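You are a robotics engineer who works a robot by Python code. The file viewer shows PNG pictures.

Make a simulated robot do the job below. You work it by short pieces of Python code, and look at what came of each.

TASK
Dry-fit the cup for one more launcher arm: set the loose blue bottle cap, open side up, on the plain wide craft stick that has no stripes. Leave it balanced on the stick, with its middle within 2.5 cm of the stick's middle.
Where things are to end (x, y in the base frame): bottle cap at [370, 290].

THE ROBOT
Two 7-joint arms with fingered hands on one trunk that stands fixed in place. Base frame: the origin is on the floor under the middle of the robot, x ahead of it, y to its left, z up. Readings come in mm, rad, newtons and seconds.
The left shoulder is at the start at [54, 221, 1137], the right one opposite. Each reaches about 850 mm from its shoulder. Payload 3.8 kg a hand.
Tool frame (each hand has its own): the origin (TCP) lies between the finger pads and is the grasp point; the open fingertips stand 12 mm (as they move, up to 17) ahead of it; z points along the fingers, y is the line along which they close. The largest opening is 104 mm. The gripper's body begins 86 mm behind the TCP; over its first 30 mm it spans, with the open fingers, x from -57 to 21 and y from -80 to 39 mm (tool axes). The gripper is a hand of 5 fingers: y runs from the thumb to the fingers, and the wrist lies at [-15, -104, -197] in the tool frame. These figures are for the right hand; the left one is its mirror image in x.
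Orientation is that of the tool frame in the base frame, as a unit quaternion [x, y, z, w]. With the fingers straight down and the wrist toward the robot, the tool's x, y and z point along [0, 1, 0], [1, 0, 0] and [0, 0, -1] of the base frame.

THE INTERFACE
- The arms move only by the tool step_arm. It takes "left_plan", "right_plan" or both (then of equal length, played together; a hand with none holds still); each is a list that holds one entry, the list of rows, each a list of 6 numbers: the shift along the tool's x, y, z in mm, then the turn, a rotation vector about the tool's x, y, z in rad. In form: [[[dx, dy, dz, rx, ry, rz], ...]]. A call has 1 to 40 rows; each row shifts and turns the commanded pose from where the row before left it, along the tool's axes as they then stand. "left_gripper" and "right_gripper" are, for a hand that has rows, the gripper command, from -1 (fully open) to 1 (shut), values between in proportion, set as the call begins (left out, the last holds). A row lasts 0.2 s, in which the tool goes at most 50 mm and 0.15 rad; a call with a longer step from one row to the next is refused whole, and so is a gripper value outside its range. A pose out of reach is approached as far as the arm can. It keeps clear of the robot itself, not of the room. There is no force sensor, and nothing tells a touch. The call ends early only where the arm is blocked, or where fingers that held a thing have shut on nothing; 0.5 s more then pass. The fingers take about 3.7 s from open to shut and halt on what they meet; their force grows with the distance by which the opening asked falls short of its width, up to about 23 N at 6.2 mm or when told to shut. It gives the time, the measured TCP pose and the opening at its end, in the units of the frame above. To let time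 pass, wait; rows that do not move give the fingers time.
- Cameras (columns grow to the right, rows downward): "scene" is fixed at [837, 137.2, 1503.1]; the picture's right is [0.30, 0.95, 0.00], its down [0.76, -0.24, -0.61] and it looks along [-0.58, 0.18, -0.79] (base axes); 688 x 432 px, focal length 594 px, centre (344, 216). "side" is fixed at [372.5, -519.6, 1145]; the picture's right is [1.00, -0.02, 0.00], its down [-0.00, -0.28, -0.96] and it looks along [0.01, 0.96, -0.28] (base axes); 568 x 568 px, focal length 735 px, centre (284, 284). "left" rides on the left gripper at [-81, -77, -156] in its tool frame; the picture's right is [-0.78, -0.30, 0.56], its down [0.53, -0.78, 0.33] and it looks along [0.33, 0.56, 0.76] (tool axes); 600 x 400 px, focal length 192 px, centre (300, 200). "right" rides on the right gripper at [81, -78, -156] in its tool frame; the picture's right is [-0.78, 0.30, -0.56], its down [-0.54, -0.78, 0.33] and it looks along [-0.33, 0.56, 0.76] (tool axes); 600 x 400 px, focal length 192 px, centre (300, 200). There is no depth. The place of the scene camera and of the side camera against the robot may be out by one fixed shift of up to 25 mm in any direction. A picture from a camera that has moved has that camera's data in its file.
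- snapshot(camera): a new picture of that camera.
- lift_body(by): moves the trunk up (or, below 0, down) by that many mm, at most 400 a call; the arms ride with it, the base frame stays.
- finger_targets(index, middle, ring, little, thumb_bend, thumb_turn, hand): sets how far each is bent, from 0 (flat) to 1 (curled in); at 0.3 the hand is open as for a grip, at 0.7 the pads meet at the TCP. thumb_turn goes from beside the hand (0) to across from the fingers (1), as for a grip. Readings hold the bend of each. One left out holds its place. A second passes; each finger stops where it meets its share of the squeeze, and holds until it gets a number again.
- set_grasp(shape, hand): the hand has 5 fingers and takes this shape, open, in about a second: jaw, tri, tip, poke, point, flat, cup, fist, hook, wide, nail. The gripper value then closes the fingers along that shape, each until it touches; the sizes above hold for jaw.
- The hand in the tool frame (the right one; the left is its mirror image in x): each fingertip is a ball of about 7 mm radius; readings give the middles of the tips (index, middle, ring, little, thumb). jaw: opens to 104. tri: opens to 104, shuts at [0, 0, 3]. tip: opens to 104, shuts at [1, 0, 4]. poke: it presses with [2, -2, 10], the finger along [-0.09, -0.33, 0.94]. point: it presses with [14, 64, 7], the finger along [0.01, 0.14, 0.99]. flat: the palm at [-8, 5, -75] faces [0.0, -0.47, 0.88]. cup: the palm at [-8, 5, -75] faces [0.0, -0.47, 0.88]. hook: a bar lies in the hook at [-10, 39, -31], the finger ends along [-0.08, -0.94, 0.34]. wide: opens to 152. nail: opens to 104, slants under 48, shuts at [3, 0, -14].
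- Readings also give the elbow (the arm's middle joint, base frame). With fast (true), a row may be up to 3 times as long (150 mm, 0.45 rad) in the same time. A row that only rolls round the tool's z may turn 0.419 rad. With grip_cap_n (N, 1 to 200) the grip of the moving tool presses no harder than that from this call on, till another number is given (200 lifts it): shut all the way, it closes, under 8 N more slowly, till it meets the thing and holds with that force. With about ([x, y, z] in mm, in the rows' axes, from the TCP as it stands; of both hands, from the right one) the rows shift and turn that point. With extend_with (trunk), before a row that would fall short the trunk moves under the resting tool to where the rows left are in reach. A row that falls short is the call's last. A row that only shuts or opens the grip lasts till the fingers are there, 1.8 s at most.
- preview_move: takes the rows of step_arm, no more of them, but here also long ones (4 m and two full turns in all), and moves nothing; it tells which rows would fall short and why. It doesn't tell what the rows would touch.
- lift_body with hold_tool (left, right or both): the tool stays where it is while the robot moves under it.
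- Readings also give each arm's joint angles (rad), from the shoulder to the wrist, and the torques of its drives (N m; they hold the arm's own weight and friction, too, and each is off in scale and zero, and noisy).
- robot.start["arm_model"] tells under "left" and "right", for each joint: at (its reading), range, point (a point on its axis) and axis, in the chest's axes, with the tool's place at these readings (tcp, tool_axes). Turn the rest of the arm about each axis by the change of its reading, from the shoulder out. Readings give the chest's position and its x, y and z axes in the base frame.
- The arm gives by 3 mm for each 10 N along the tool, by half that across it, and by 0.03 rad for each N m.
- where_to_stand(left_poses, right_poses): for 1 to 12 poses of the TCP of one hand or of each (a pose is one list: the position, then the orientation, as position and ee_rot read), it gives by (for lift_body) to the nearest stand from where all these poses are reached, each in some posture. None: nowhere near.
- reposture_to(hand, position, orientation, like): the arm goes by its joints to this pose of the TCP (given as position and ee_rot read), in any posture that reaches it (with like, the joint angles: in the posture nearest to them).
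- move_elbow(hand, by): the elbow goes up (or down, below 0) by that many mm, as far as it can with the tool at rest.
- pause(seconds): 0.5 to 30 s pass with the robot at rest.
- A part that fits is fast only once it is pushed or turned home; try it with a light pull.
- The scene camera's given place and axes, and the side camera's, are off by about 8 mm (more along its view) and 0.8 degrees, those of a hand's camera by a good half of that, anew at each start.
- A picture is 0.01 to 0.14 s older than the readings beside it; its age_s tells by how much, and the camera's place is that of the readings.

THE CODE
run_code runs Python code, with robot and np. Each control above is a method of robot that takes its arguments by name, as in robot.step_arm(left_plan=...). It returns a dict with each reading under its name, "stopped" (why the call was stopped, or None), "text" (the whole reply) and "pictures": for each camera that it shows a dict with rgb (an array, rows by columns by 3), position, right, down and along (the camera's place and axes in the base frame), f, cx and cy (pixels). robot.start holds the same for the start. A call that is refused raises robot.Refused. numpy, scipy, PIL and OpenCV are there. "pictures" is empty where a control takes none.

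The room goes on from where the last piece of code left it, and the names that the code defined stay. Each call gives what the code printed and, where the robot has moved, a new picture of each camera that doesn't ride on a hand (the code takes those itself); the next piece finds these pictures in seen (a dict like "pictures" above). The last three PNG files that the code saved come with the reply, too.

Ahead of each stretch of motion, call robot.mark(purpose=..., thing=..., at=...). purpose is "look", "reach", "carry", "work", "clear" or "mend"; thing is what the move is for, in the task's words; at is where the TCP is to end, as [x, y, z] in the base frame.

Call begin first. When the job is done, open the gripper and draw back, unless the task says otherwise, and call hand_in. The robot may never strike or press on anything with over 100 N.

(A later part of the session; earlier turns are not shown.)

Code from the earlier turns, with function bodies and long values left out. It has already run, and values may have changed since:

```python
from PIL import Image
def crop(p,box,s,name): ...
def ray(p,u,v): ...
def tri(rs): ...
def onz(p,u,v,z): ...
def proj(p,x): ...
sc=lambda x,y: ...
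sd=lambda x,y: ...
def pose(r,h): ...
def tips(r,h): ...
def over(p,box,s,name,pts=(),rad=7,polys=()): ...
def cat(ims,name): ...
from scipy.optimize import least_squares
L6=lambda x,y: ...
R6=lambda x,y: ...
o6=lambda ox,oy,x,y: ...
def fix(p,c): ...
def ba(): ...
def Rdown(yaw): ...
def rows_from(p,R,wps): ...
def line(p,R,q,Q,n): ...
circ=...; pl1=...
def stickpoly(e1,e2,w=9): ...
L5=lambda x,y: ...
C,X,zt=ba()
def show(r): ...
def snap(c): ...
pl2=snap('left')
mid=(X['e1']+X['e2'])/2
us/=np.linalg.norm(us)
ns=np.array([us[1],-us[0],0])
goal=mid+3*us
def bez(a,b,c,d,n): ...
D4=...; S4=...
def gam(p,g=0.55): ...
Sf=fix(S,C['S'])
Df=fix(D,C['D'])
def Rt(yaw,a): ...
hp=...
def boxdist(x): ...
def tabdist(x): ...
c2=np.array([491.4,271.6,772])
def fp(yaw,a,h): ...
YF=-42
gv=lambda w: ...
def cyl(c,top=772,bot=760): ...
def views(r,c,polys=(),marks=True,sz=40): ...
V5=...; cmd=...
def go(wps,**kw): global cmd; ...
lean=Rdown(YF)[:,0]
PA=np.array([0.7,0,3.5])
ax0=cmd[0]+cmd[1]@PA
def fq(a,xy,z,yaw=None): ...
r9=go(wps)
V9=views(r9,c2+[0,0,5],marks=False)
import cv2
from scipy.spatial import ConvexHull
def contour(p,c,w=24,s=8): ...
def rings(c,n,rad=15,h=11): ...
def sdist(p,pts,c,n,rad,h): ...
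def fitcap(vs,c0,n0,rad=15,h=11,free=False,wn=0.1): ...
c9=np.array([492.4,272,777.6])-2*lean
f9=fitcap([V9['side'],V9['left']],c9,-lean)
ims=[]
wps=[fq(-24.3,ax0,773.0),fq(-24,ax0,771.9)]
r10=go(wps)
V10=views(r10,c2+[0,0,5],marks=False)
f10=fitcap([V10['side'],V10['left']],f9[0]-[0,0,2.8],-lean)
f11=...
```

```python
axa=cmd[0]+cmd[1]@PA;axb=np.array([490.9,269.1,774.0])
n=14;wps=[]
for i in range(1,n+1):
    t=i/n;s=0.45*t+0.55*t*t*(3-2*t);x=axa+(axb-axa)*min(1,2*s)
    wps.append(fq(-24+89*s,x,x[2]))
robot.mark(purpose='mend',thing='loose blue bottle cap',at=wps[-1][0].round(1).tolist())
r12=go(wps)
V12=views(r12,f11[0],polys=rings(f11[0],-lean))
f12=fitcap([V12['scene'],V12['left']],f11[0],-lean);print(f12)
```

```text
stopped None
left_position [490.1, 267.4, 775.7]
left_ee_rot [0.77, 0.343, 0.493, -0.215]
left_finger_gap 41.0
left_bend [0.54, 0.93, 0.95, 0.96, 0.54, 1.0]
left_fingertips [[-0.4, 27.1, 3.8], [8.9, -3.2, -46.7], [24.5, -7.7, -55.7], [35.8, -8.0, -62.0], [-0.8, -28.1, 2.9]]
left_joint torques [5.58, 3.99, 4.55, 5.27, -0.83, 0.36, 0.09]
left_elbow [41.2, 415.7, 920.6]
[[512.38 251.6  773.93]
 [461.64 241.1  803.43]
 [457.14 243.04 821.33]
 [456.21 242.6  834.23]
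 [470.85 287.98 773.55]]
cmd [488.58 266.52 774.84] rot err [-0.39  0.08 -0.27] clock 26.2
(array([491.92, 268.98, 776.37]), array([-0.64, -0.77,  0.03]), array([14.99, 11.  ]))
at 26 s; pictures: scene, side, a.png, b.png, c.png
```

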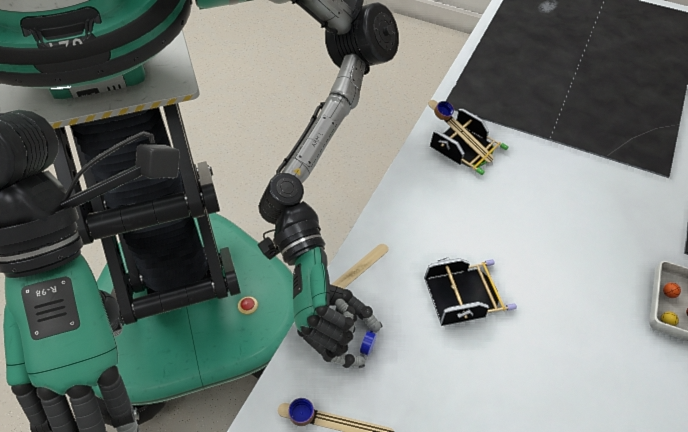

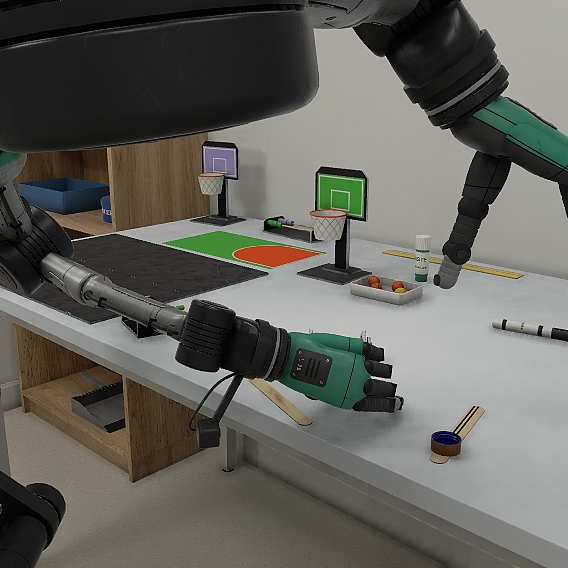

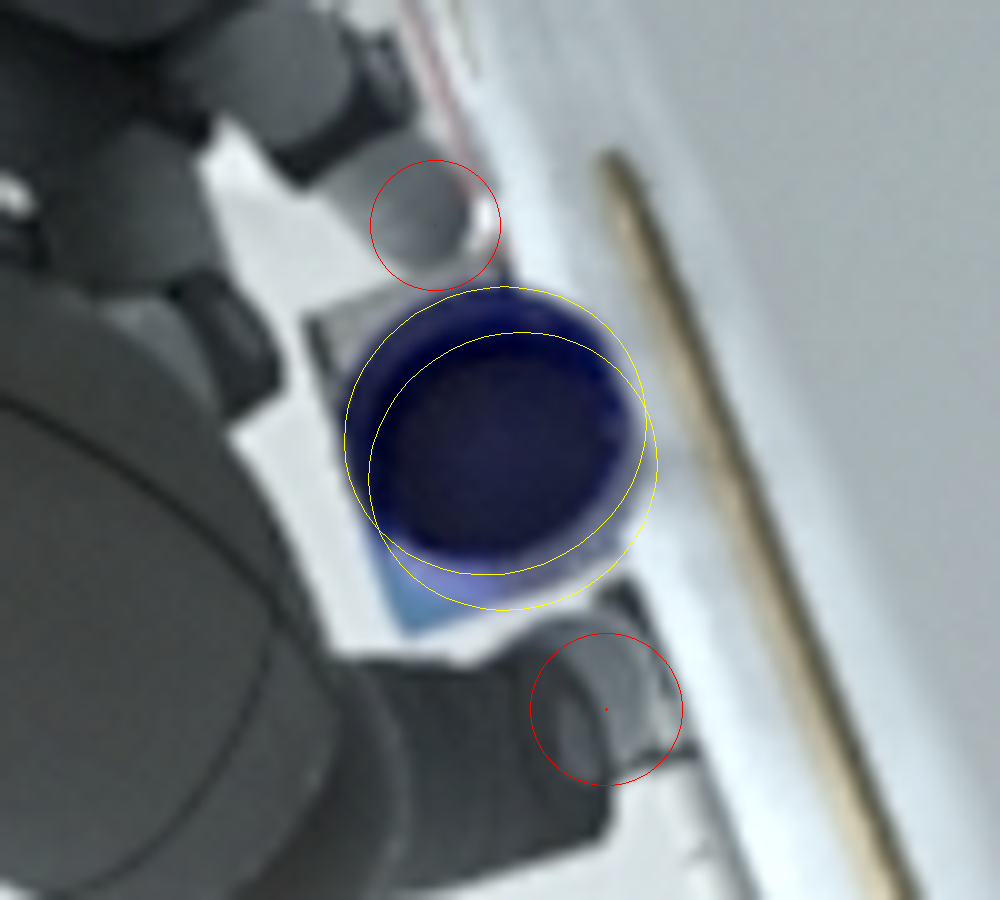

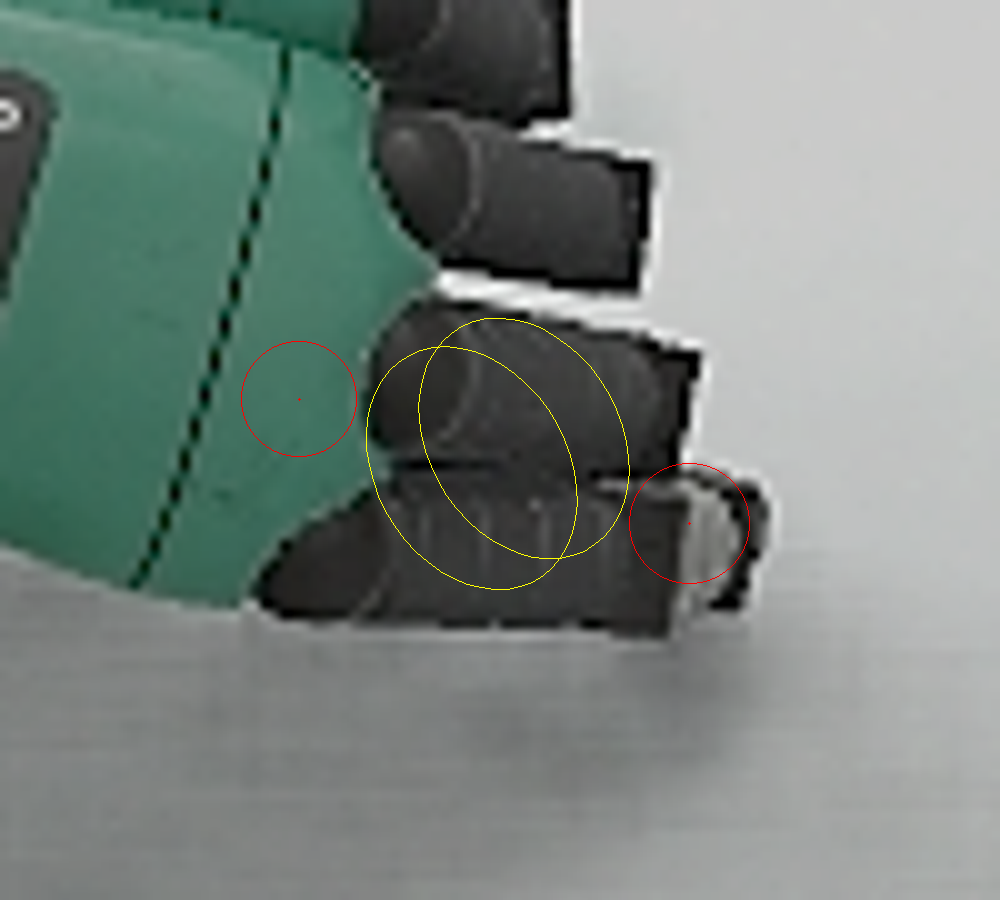

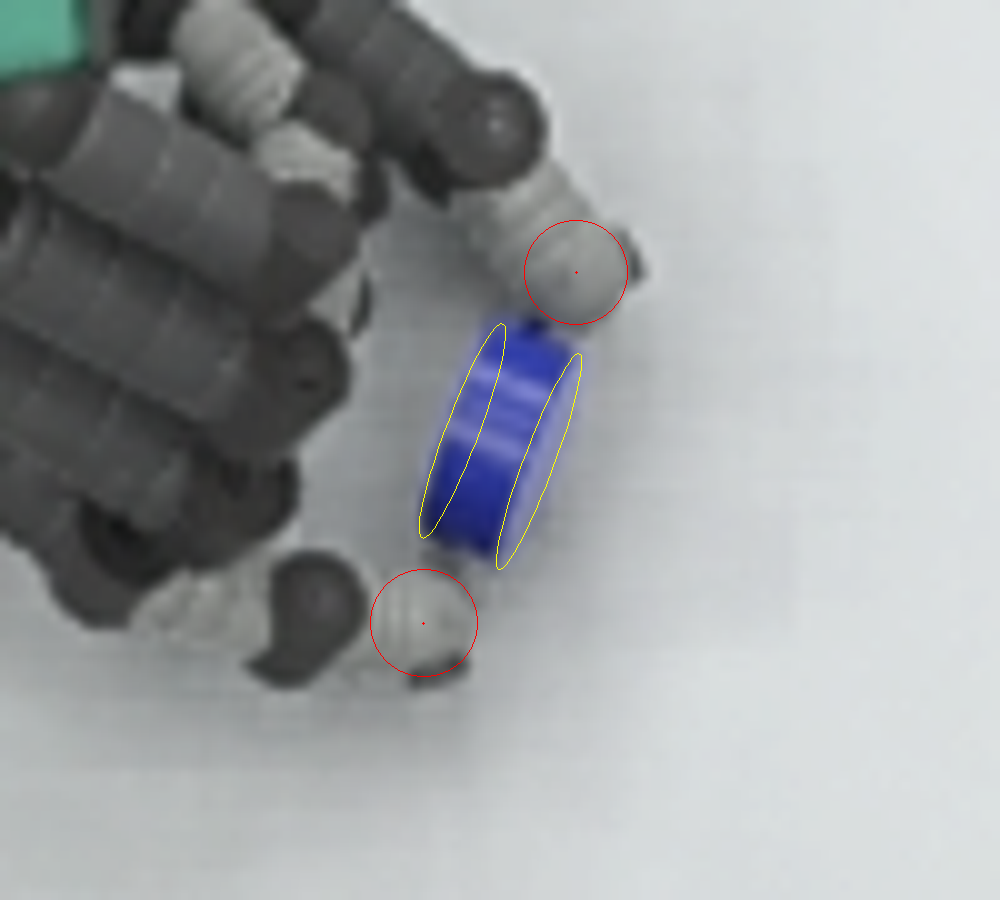

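```python
robot.mark(purpose='mend',thing='loose blue bottle cap',at=cmd[0].round(1).tolist())
r13=go([cmd],left_gripper=gv(26.5),grip_cap_n=3)
V13=views(r13,f11[0],marks=False)
f13=fitcap([V13['scene'],V13['left']],f11[0],-lean);print(f13)
hp.pop('J6',None)
def boxdist(x):
    lo=np.array([404,374,760]);hi=np.array([508,450,808]);return np.linalg.norm(np.maximum(0,np.maximum(lo-x,x-hi)))
for yaw in [-20,-5,5,15,26]:
    wps=[fq(30,axb,785),fq(-25,axb,778),fq(-25,(axb+goal)/2,778,(YF+yaw)/2),fq(-25,goal,778,yaw),fq(-25,goal,768,yaw),fq(-25,goal,830,yaw)]
    cl=min((boxdist(a+B@v)-rr,k) for s in np.linspace(0,1,11) for a,B in [fq(-25,axb+(goal-axb)*s,768,YF+(yaw-YF)*s)] for k,(v,rr) in hp.items())
    print(yaw,cl,robot.preview_move(left_plan=[rows_from(*cmd,wps)])['text'].split('\n')[0])
```

```text
stopped None
left_position [490.1, 267.4, 775.7]
left_ee_rot [0.77, 0.343, 0.493, -0.214]
left_finger_gap 29.8
left_bend [0.6, 0.95, 0.97, 0.98, 0.58, 1.0]
left_fingertips [[0.1, 19.6, 3.9], [9.1, -4.8, -50.4], [24.9, -6.9, -58.1], [35.8, -7.9, -63.4], [-0.1, -22.2, 1.9]]
left_joint torques [5.54, 4.59, 4.61, 5.51, -0.78, 0.28, 0.07]
left_elbow [41.2, 415.7, 920.6]
[[507.02 256.85 774.31]
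 [458.2  239.84 805.18]
 [456.32 241.13 822.73]
 [455.36 241.72 834.84]
 [474.82 283.58 774.62]]
cmd [488.58 266.52 774.84] rot err [-0.48  0.04 -0.32] clock 27.5
(array([492.37, 268.56, 777.59]), array([-0.64, -0.77,  0.03]), array([15., 11.]))
-20 (np.float64(14.106327362077497), 'palmL2') every row is in reach
-5 (np.float64(9.512455661328154), 'palmL2') every row is in reach
5 (np.float64(9.302772253531344), 'palmL2') every row is in reach
15 (np.float64(9.633521273771539), 'palmL2') every row is in reach
26 (np.float64(9.557731063073945), 'palmL2') every row is in reach
at 27 s; pictures: scene, side, a.png, b.png, c.png
```

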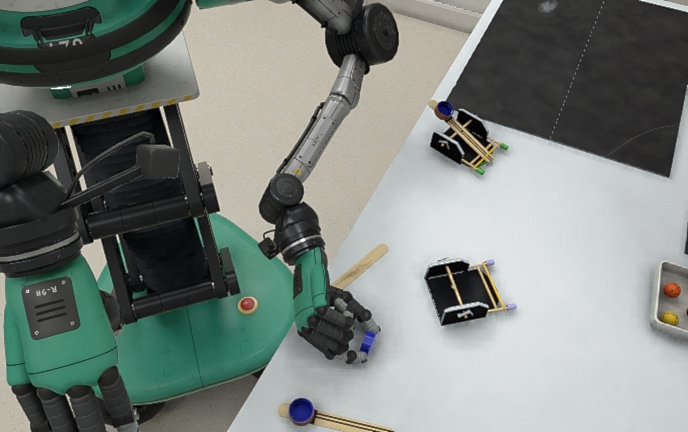

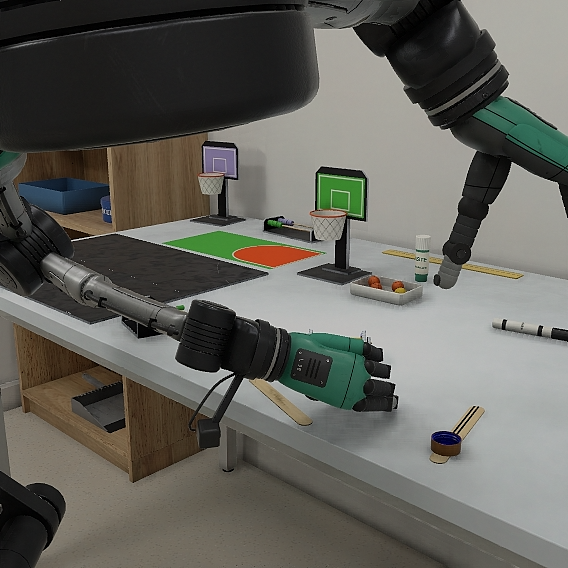

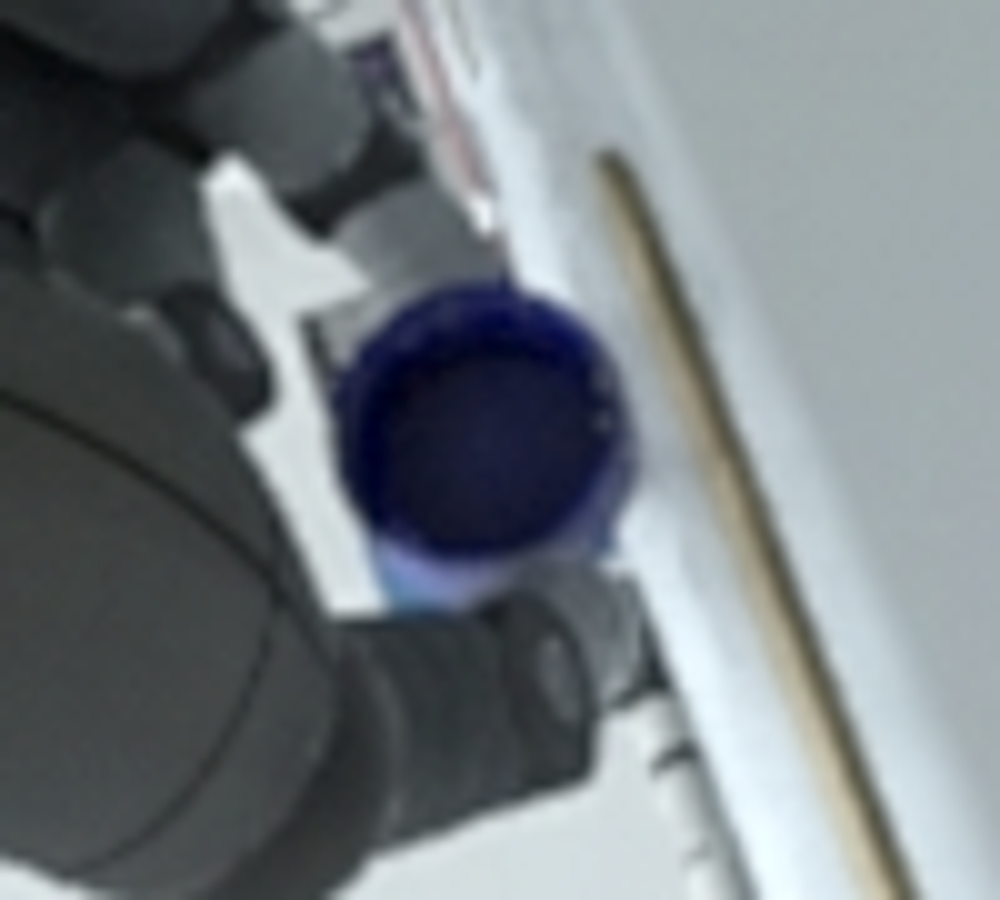

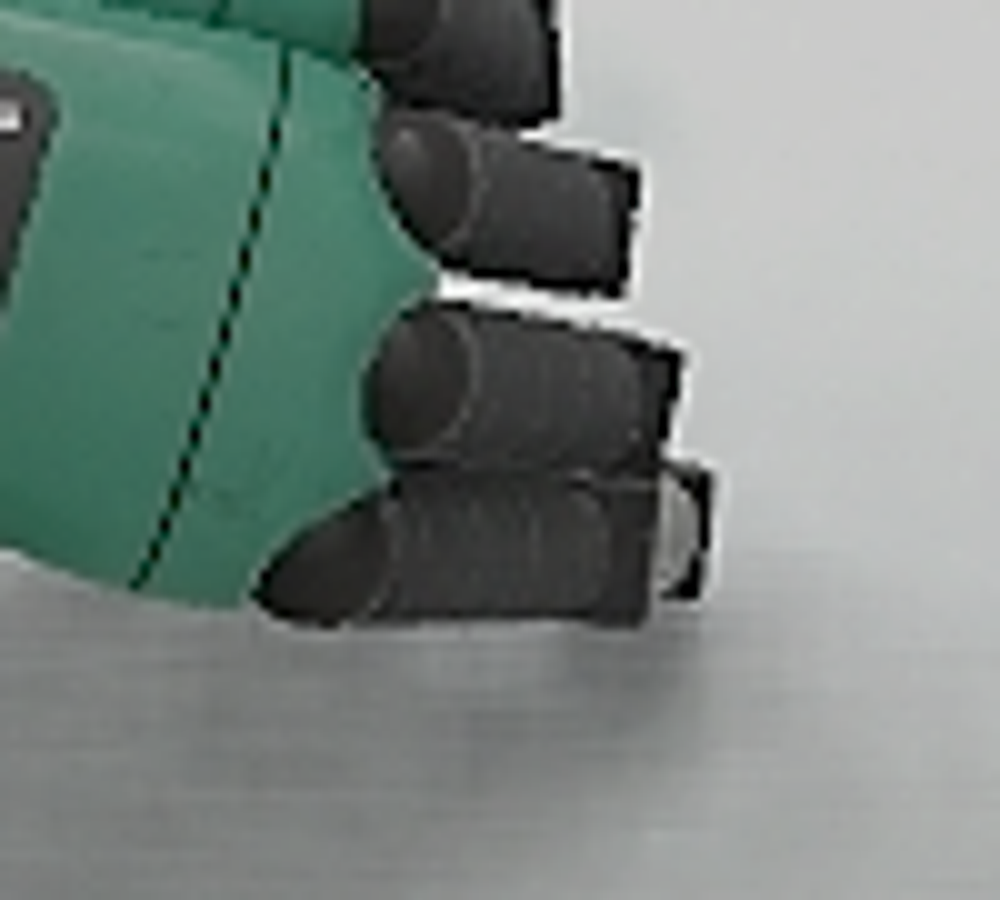

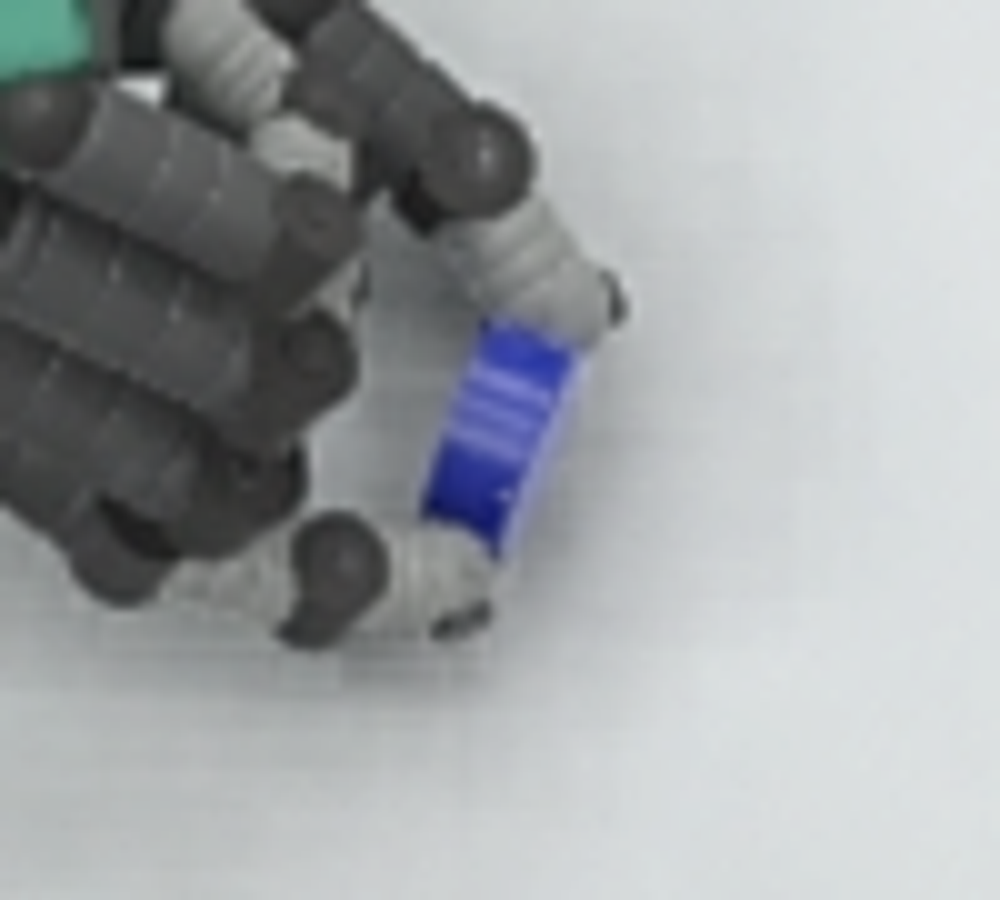

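```python
way=np.array([455.,267.,0])
wps=[]
for th,z,s in [(0,776.5,0),(3,779,0),(9,780,0),(16,780.5,0),(24,780.5,0),(32,780.5,0),(40,780,.03),(48,779.5,.1),(56,778.5,.22),(64,777.5,.38),(72,776.5,.56),(80,775.5,.75),(86,775,.9),(90,775,1)]:
    wps.append(fq(65-th,axb+(way-axb)*s,z))
robot.mark(purpose='mend',thing='loose blue bottle cap',at=wps[-1][0].round(1).tolist())
r14=go(wps)
V14=views(r14,np.array([455,267,775.]),marks=False)
f14=fitcap([V14['side'],V14['left']],np.array([456,268,776.]),np.array([0,0,1.]));print(f14)
```

```text
stopped None
left_position [457.9, 267.4, 778.4]
left_ee_rot [0.892, 0.396, -0.198, 0.088]
left_finger_gap 29.4
left_bend [0.6, 0.96, 0.98, 0.99, 0.58, 1.0]
left_fingertips [[0.1, 19.6, 3.9], [9.4, -2.7, -53.0], [25.3, -6.3, -60.6], [36.2, -7.7, -66.1], [-0.1, -22.2, 1.9]]
left_joint torques [9.43, 8.94, 7.26, 3.6, 0.66, 0.47, 0.04]
left_elbow [116.7, 454.2, 974.0]
[[471.39 253.1  774.83]
 [476.65 292.17 822.44]
 [485.79 307.65 822.6 ]
 [492.94 317.65 822.97]
 [440.83 281.63 776.72]]
cmd [455.57 267.63 778.47] rot err [ 0.04 -0.03  0.11] clock 30.8
(array([456.81, 267.62, 776.17]), array([0.02, 0.  , 1.  ]), array([14.99, 11.  ]))
at 31 s; pictures: scene, side, a.png, b.png, c.png
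```

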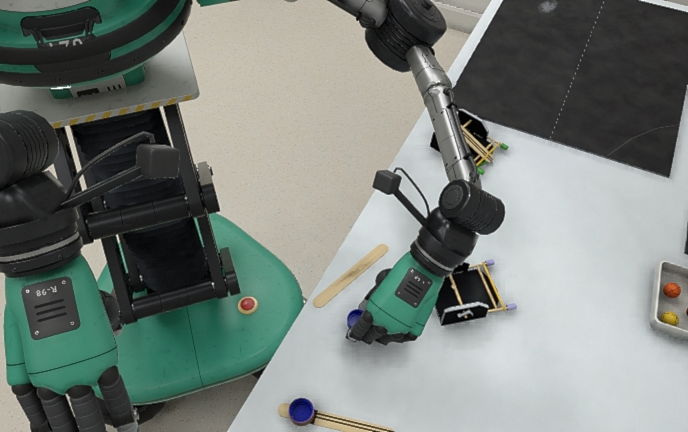

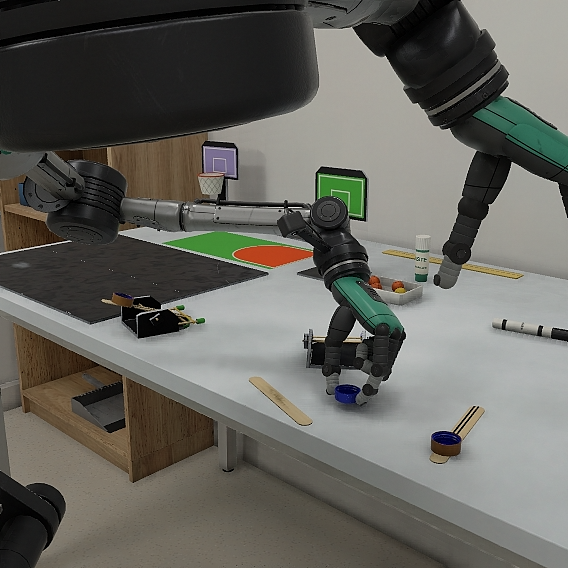

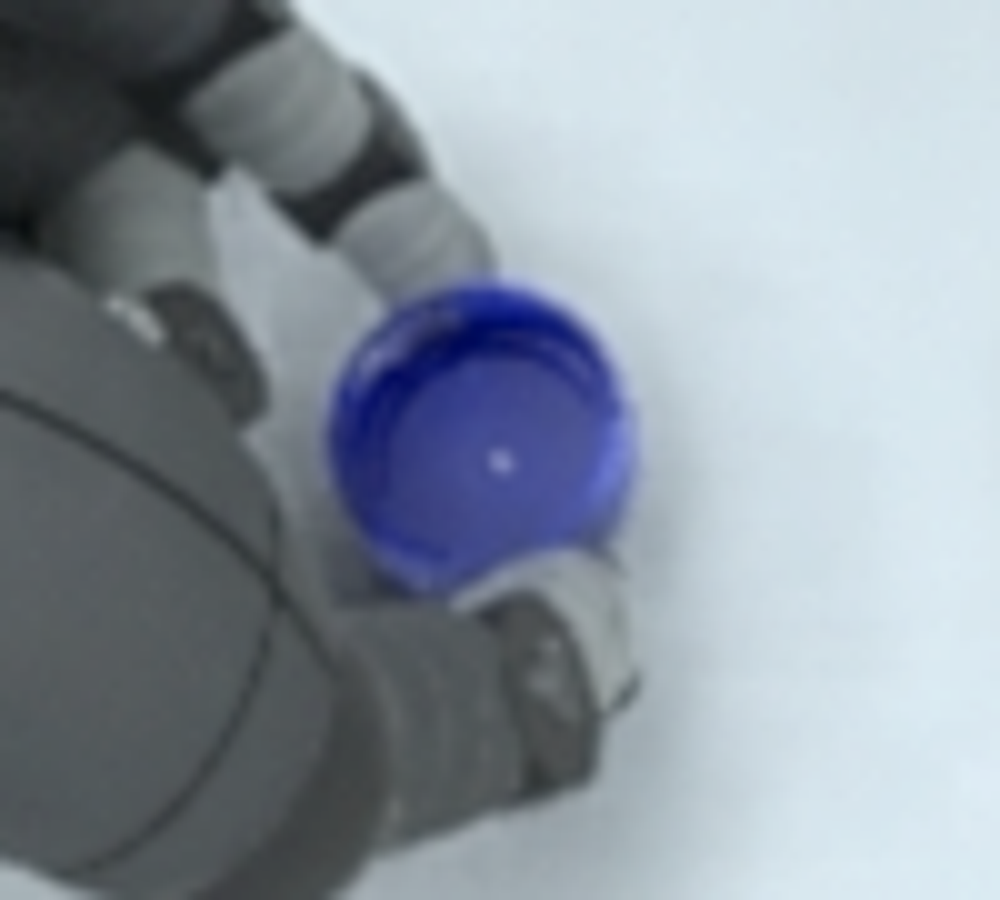

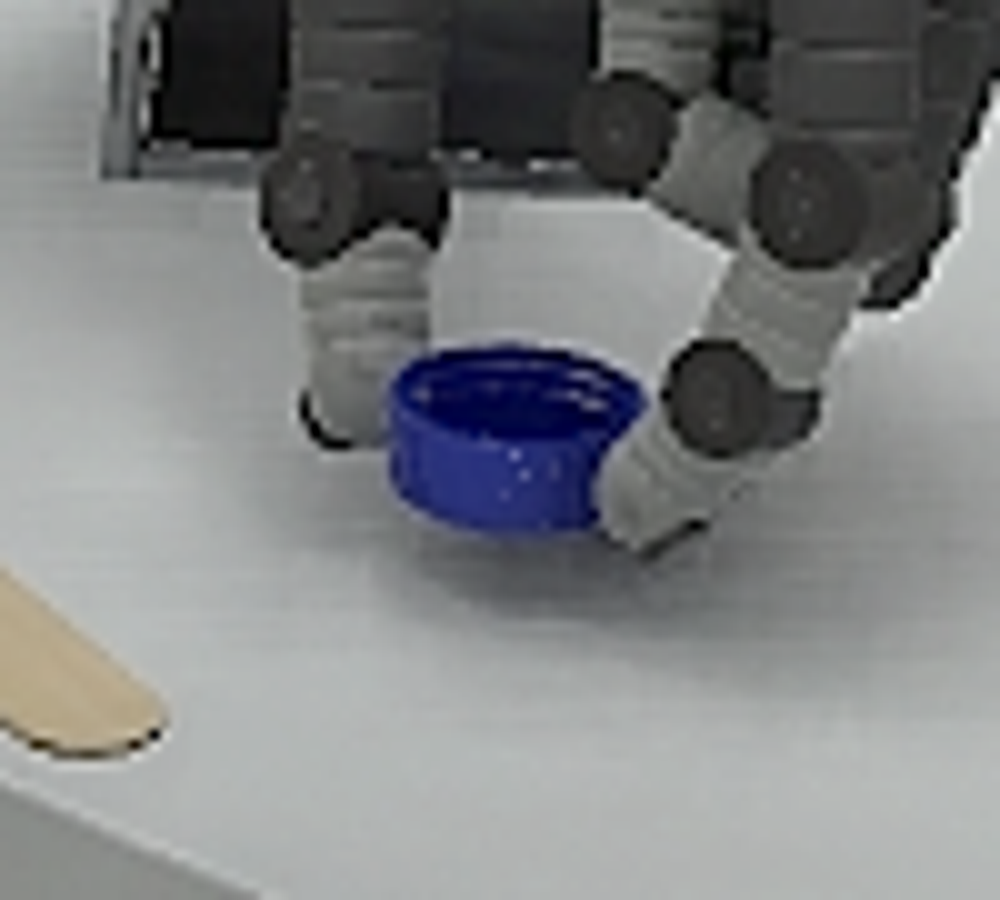

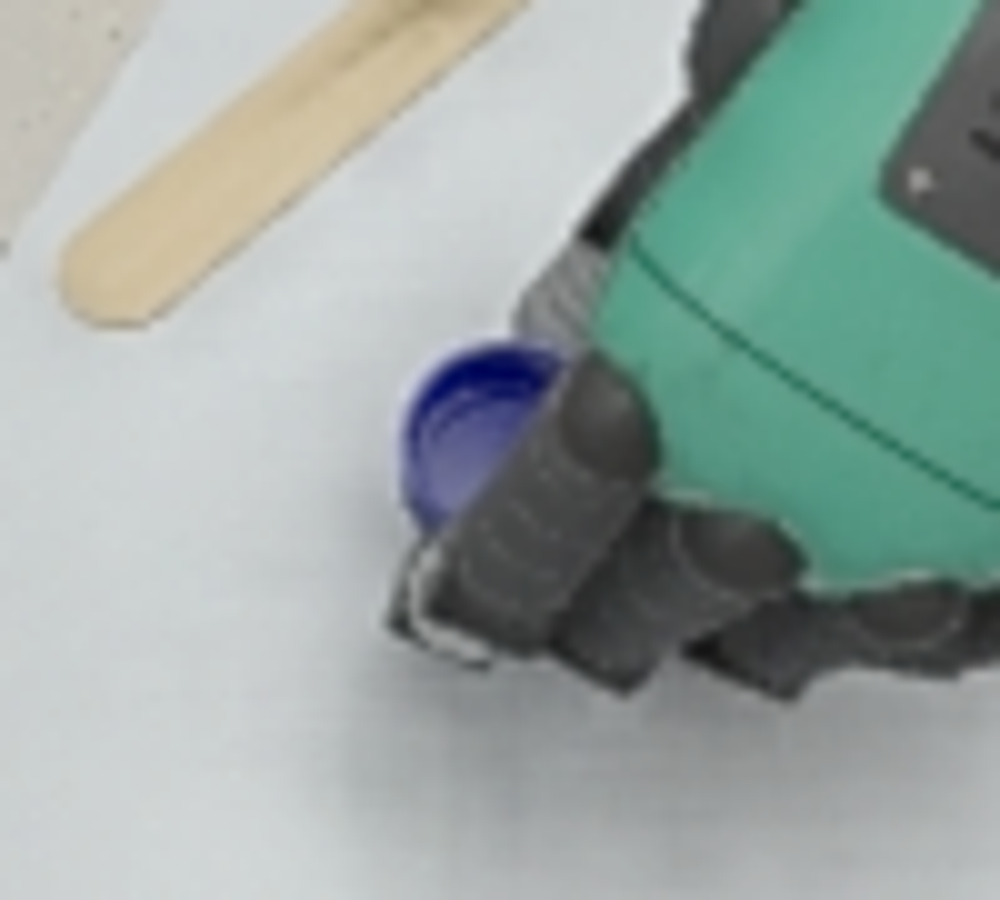

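```python
p,R=pose(r14,'left');CT=R.T@(f14[0]-p);print('cap in tool',CT)
YE=-3
def fc(c,yaw,a=-25):
    Q=Rt(yaw,a);return np.array(c,float)-Q@CT,Q
ca=cmd[0]+cmd[1]@CT;cb_=np.array([goal[0]-1,goal[1],773.5])
n=10;wps=[]
for i in range(1,n+1):
    t=i/n;s=0.25*t+0.75*t*t*(3-2*t)
    c=ca+(cb_-ca)*np.array([s,s**2,s**3])+[0,0,2*np.sin(np.pi*s)]
    wps.append(fc(c,YF+(YE-YF)*s**1.3))
print('frame clear',min((boxdist(a+B@v)-rr,k) for a,B in wps for k,(v,rr) in hp.items()))
pv=robot.preview_move(left_plan=[rows_from(*cmd,wps)])['text'];print(pv)
if 'every row is in reach' in pv:
    robot.mark(purpose='carry',thing='loose blue bottle cap',at=fc([goal[0],goal[1],768],YE)[0].round(1).tolist())
    r15=go(wps)
    polys=[stickpoly(X['e1'],X['e2']),circ(goal,15)]
    V15=views(r15,goal+[0,0,8],polys=polys,marks=False)
    f15=fitcap([V15['side'],V15['left']],cb_,np.array([0,0,1.]));print(f15,'across',(f15[0]-mid)@ns,'along',(f15[0]-mid)@us)
```

```text
cap in tool [ 0.43 -0.96  2.26]
frame clear (np.float64(13.851746715404847), 'palmL2')
every row is in reach
left fingertips at the last pose, as now bent (base frame): [[395.0, 287.0, 773.0], [374.0, 320.0, 821.0], [372.0, 338.0, 820.0], [372.0, 351.0, 821.0], [354.0, 290.0, 775.0]]
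stopped None
left_position [374.9, 289.2, 776.6]
left_ee_rot [0.709, 0.671, -0.156, 0.151]
left_finger_gap 29.4
left_bend [0.6, 0.96, 0.98, 0.99, 0.58, 1.0]
left_fingertips [[0.1, 19.6, 3.9], [9.4, -2.7, -53.0], [25.3, -6.3, -60.6], [36.2, -7.7, -66.1], [-0.1, -22.2, 1.9]]
left_joint torques [2.47, 5.46, 6.6, 3.44, 0.22, 0.72, -0.03]
left_elbow [-32.7, 478.1, 1026.7]
[[394.4  286.58 773.12]
 [373.67 320.29 820.61]
 [371.02 338.08 820.73]
 [370.28 350.34 821.09]
 [352.69 289.5  774.82]]
cmd [374.49 289.41 775.73] rot err [-0.21 -0.08  0.2 ] clock 33.1
(array([376.87, 289.32, 772.35]), array([-0.01,  0.02,  1.  ]), array([15.15, 11.  ])) across 2.3119237508294814 along 2.3404564695302046
at 33 s; pictures: scene, side, a.png, b.png, c.png
```

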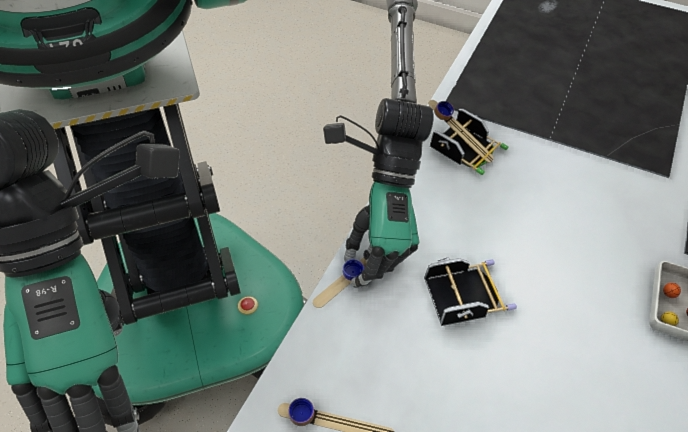

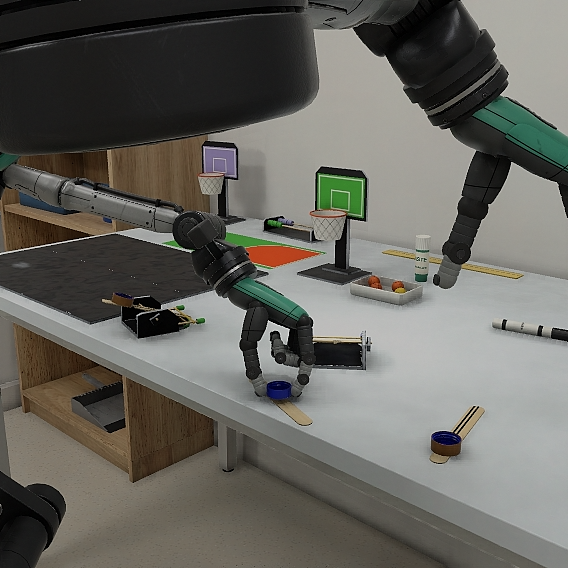

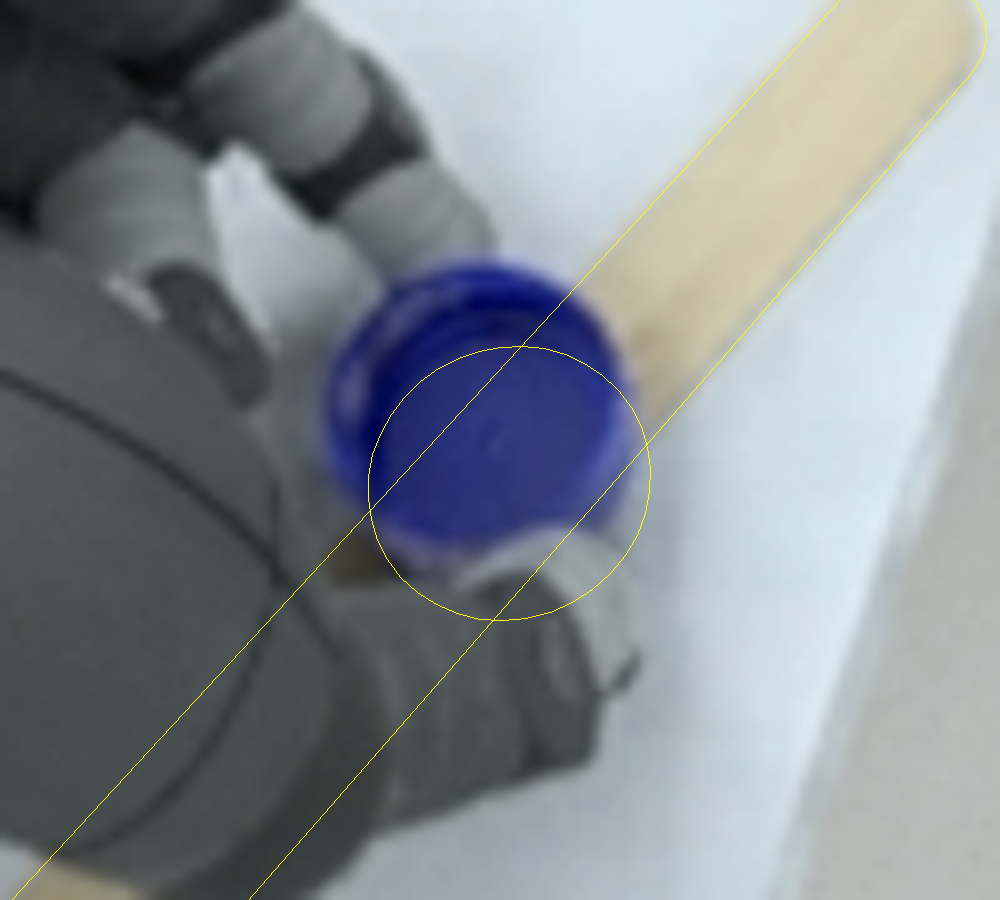

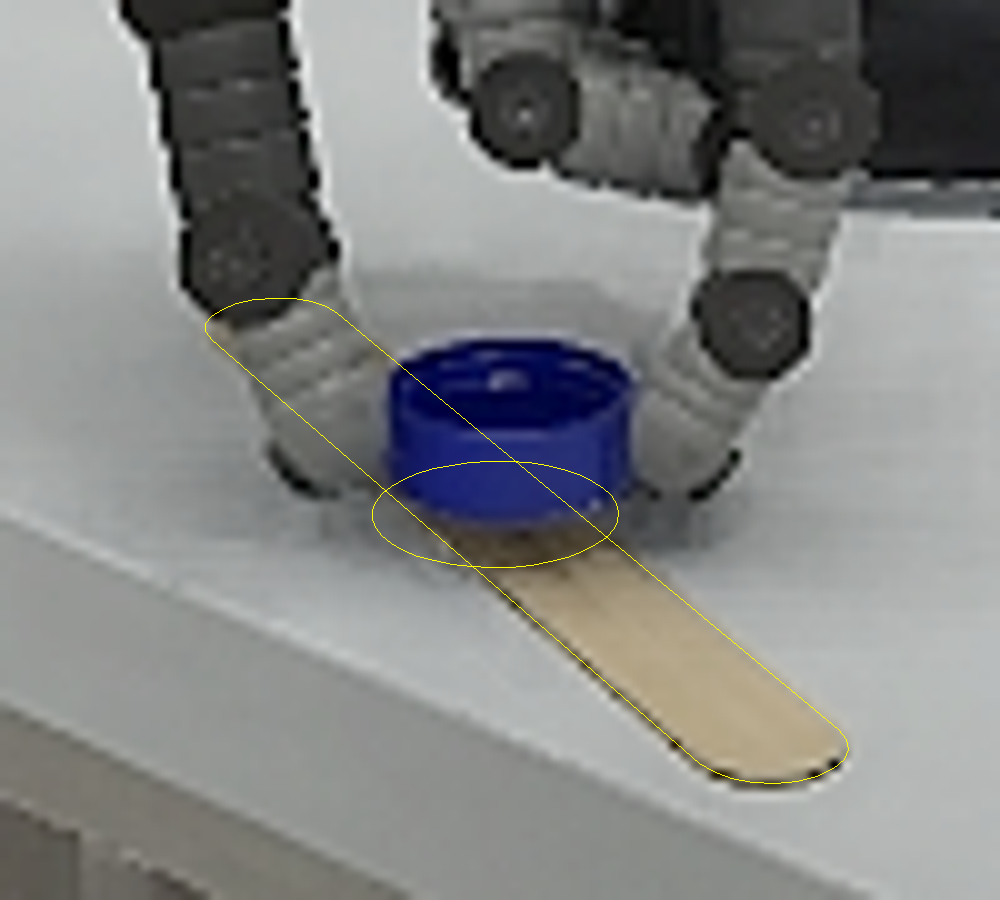

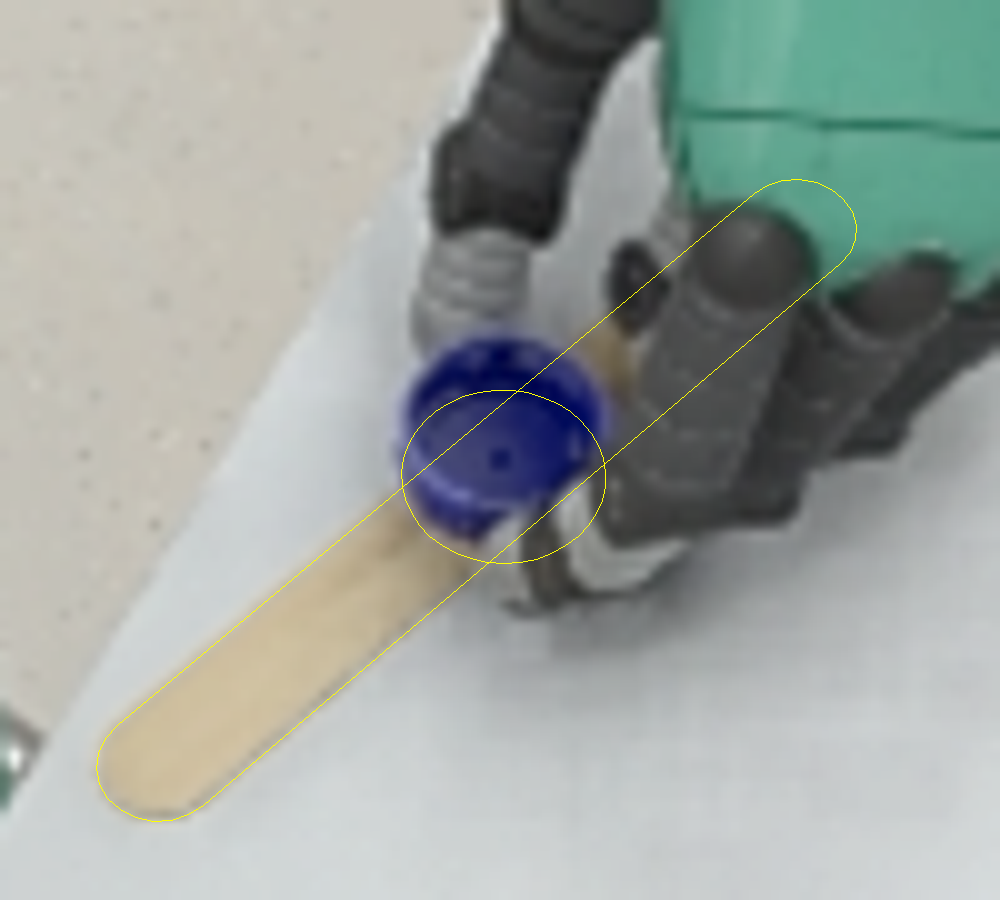

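```python
q=cmd[0]+[-1.5,0,-5.2]
robot.mark(purpose='carry',thing='loose blue bottle cap',at=q.round(1).tolist())
r16=go([(cmd[0]+[-1.2,0,-2],cmd[1]),(cmd[0]+[-1.5,0,-4],cmd[1]),(q,cmd[1])])
V16=views(r16,goal+[0,0,8],polys=polys,marks=False)
f16=fitcap([V16['side'],V16['scene']],goal+[0,0,6],np.array([0,0,1.]));print(f16,'across',(f16[0]-mid)@ns,'along',(f16[0]-mid)@us)
```

```text
stopped None
left_position [374.6, 289.4, 773.4]
left_ee_rot [0.71, 0.67, -0.155, 0.151]
left_finger_gap 29.3
left_bend [0.6, 0.96, 0.98, 0.99, 0.58, 1.0]
left_fingertips [[0.1, 19.6, 3.9], [9.4, -2.7, -53.0], [25.3, -6.3, -60.6], [36.2, -7.7, -66.1], [-0.1, -22.2, 1.9]]
left_joint torques [2.54, 6.2, 5.3, 2.69, 0.02, 0.57, -0.01]
left_elbow [-31.4, 478.3, 1026.2]
[[394.1  286.74 769.95]
 [373.35 320.43 817.45]
 [370.75 338.23 817.59]
 [370.04 350.49 817.96]
 [352.4  289.76 771.57]]
cmd [372.99 289.41 770.53] rot err [-0.25  0.01  0.38] clock 33.9
(array([374.39, 288.98, 769.39]), array([-0.  ,  0.02,  1.  ]), array([14.99, 11.  ])) across -0.06609089445965384 along 3.1288769838109536
at 34 s; pictures: scene, side, a.png, b.png, c.png
```

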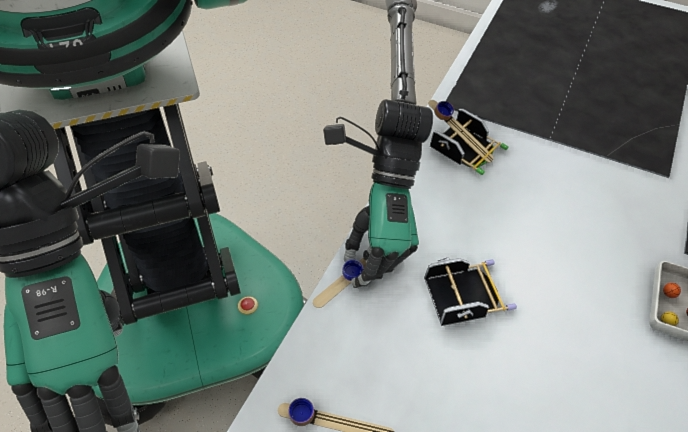

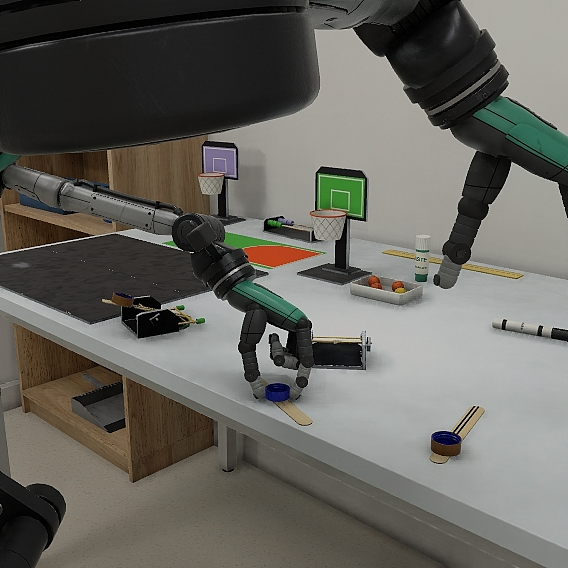

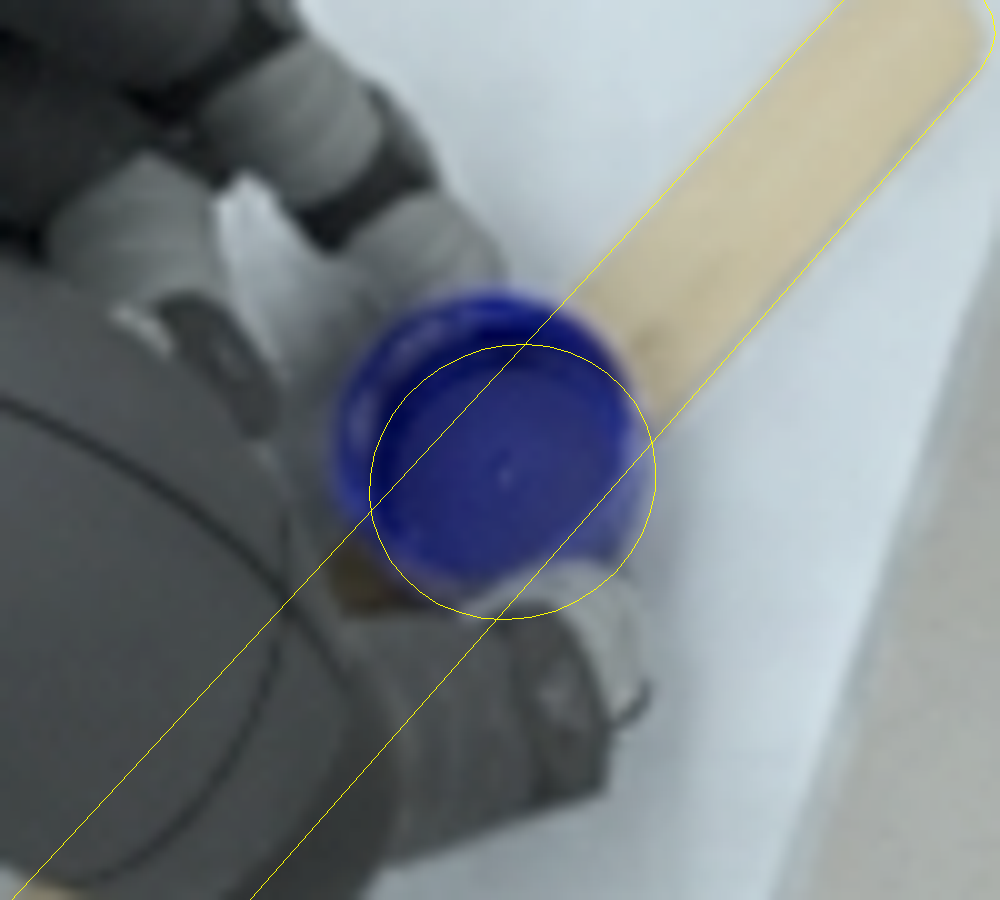

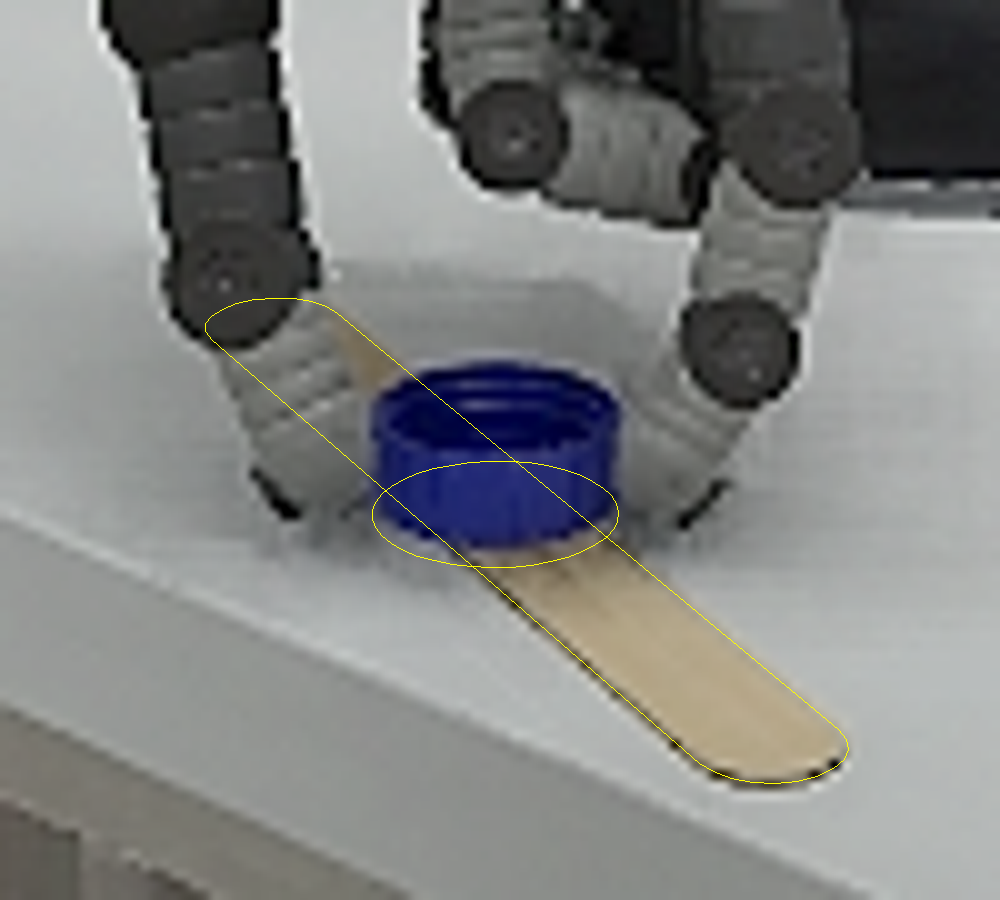

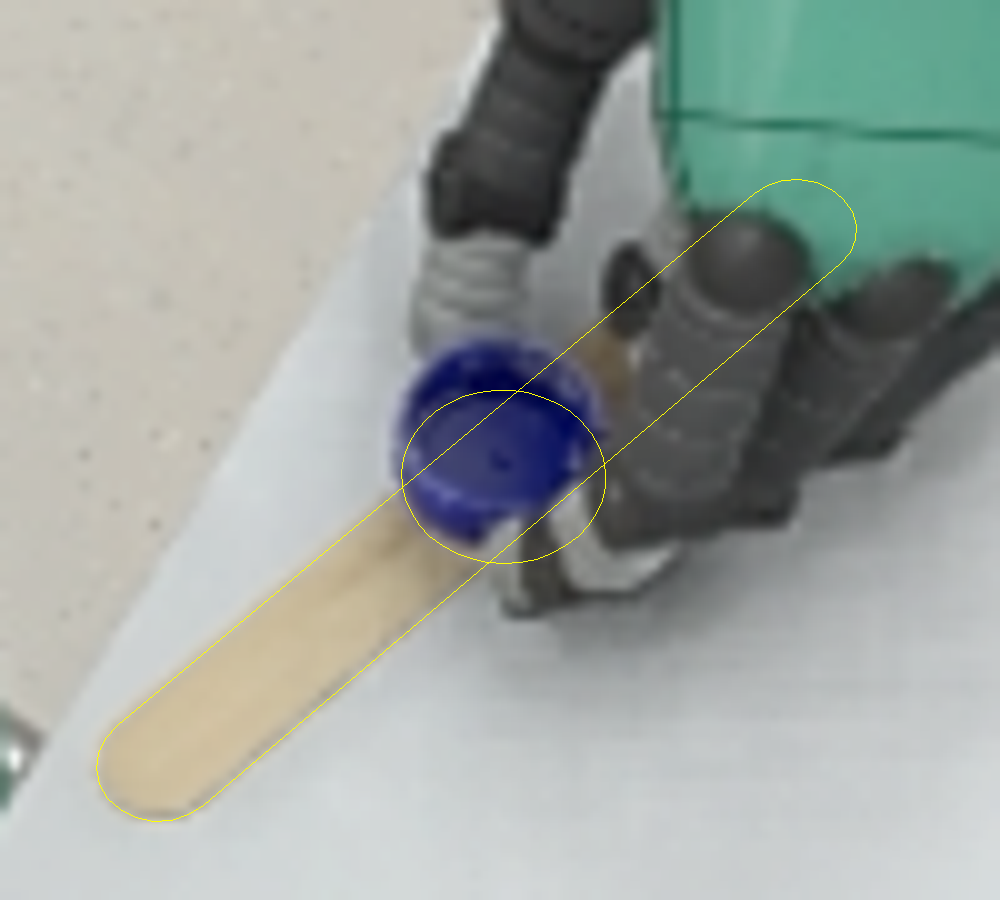

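```python
robot.mark(purpose='clear',thing='loose blue bottle cap',at=cmd[0].round(1).tolist())
r17=go([cmd],left_gripper=gv(46))
V17=views(r17,goal+[0,0,8],polys=polys,marks=False)
f17=fitcap([V17['side'],V17['scene']],goal+[0,0,6],np.array([0,0,1.]));print(f17,'across',(f17[0]-mid)@ns,'along',(f17[0]-mid)@us)
```

```text
stopped None
left_position [375.1, 289.5, 773.3]
left_ee_rot [0.71, 0.67, -0.156, 0.15]
left_finger_gap 50.6
left_bend [0.51, 0.93, 0.95, 0.96, 0.5, 1.0]
left_fingertips [[0.7, 30.9, 4.2], [8.9, -3.7, -47.9], [26.0, -6.1, -56.1], [36.9, -8.3, -61.4], [-0.7, -34.3, 2.2]]
left_joint torques [1.85, 6.18, 4.89, 2.5, -0.09, 0.26, -0.09]
left_elbow [-29.6, 479.2, 1024.6]
[[405.9  286.6  769.32]
 [372.86 317.98 812.94]
 [371.55 337.05 813.13]
 [370.04 349.28 813.32]
 [340.77 289.89 771.47]]
cmd [372.99 289.41 770.53] rot err [-0.09  0.    0.34] clock 35.4
(array([375.43, 288.26, 768.48]), array([-0.02, -0.01,  1.  ]), array([14.68, 11.  ])) across 0.5484383804124435 along 2.0247070009935464
at 35 s; pictures: scene, side, a.png, b.png, c.png
```

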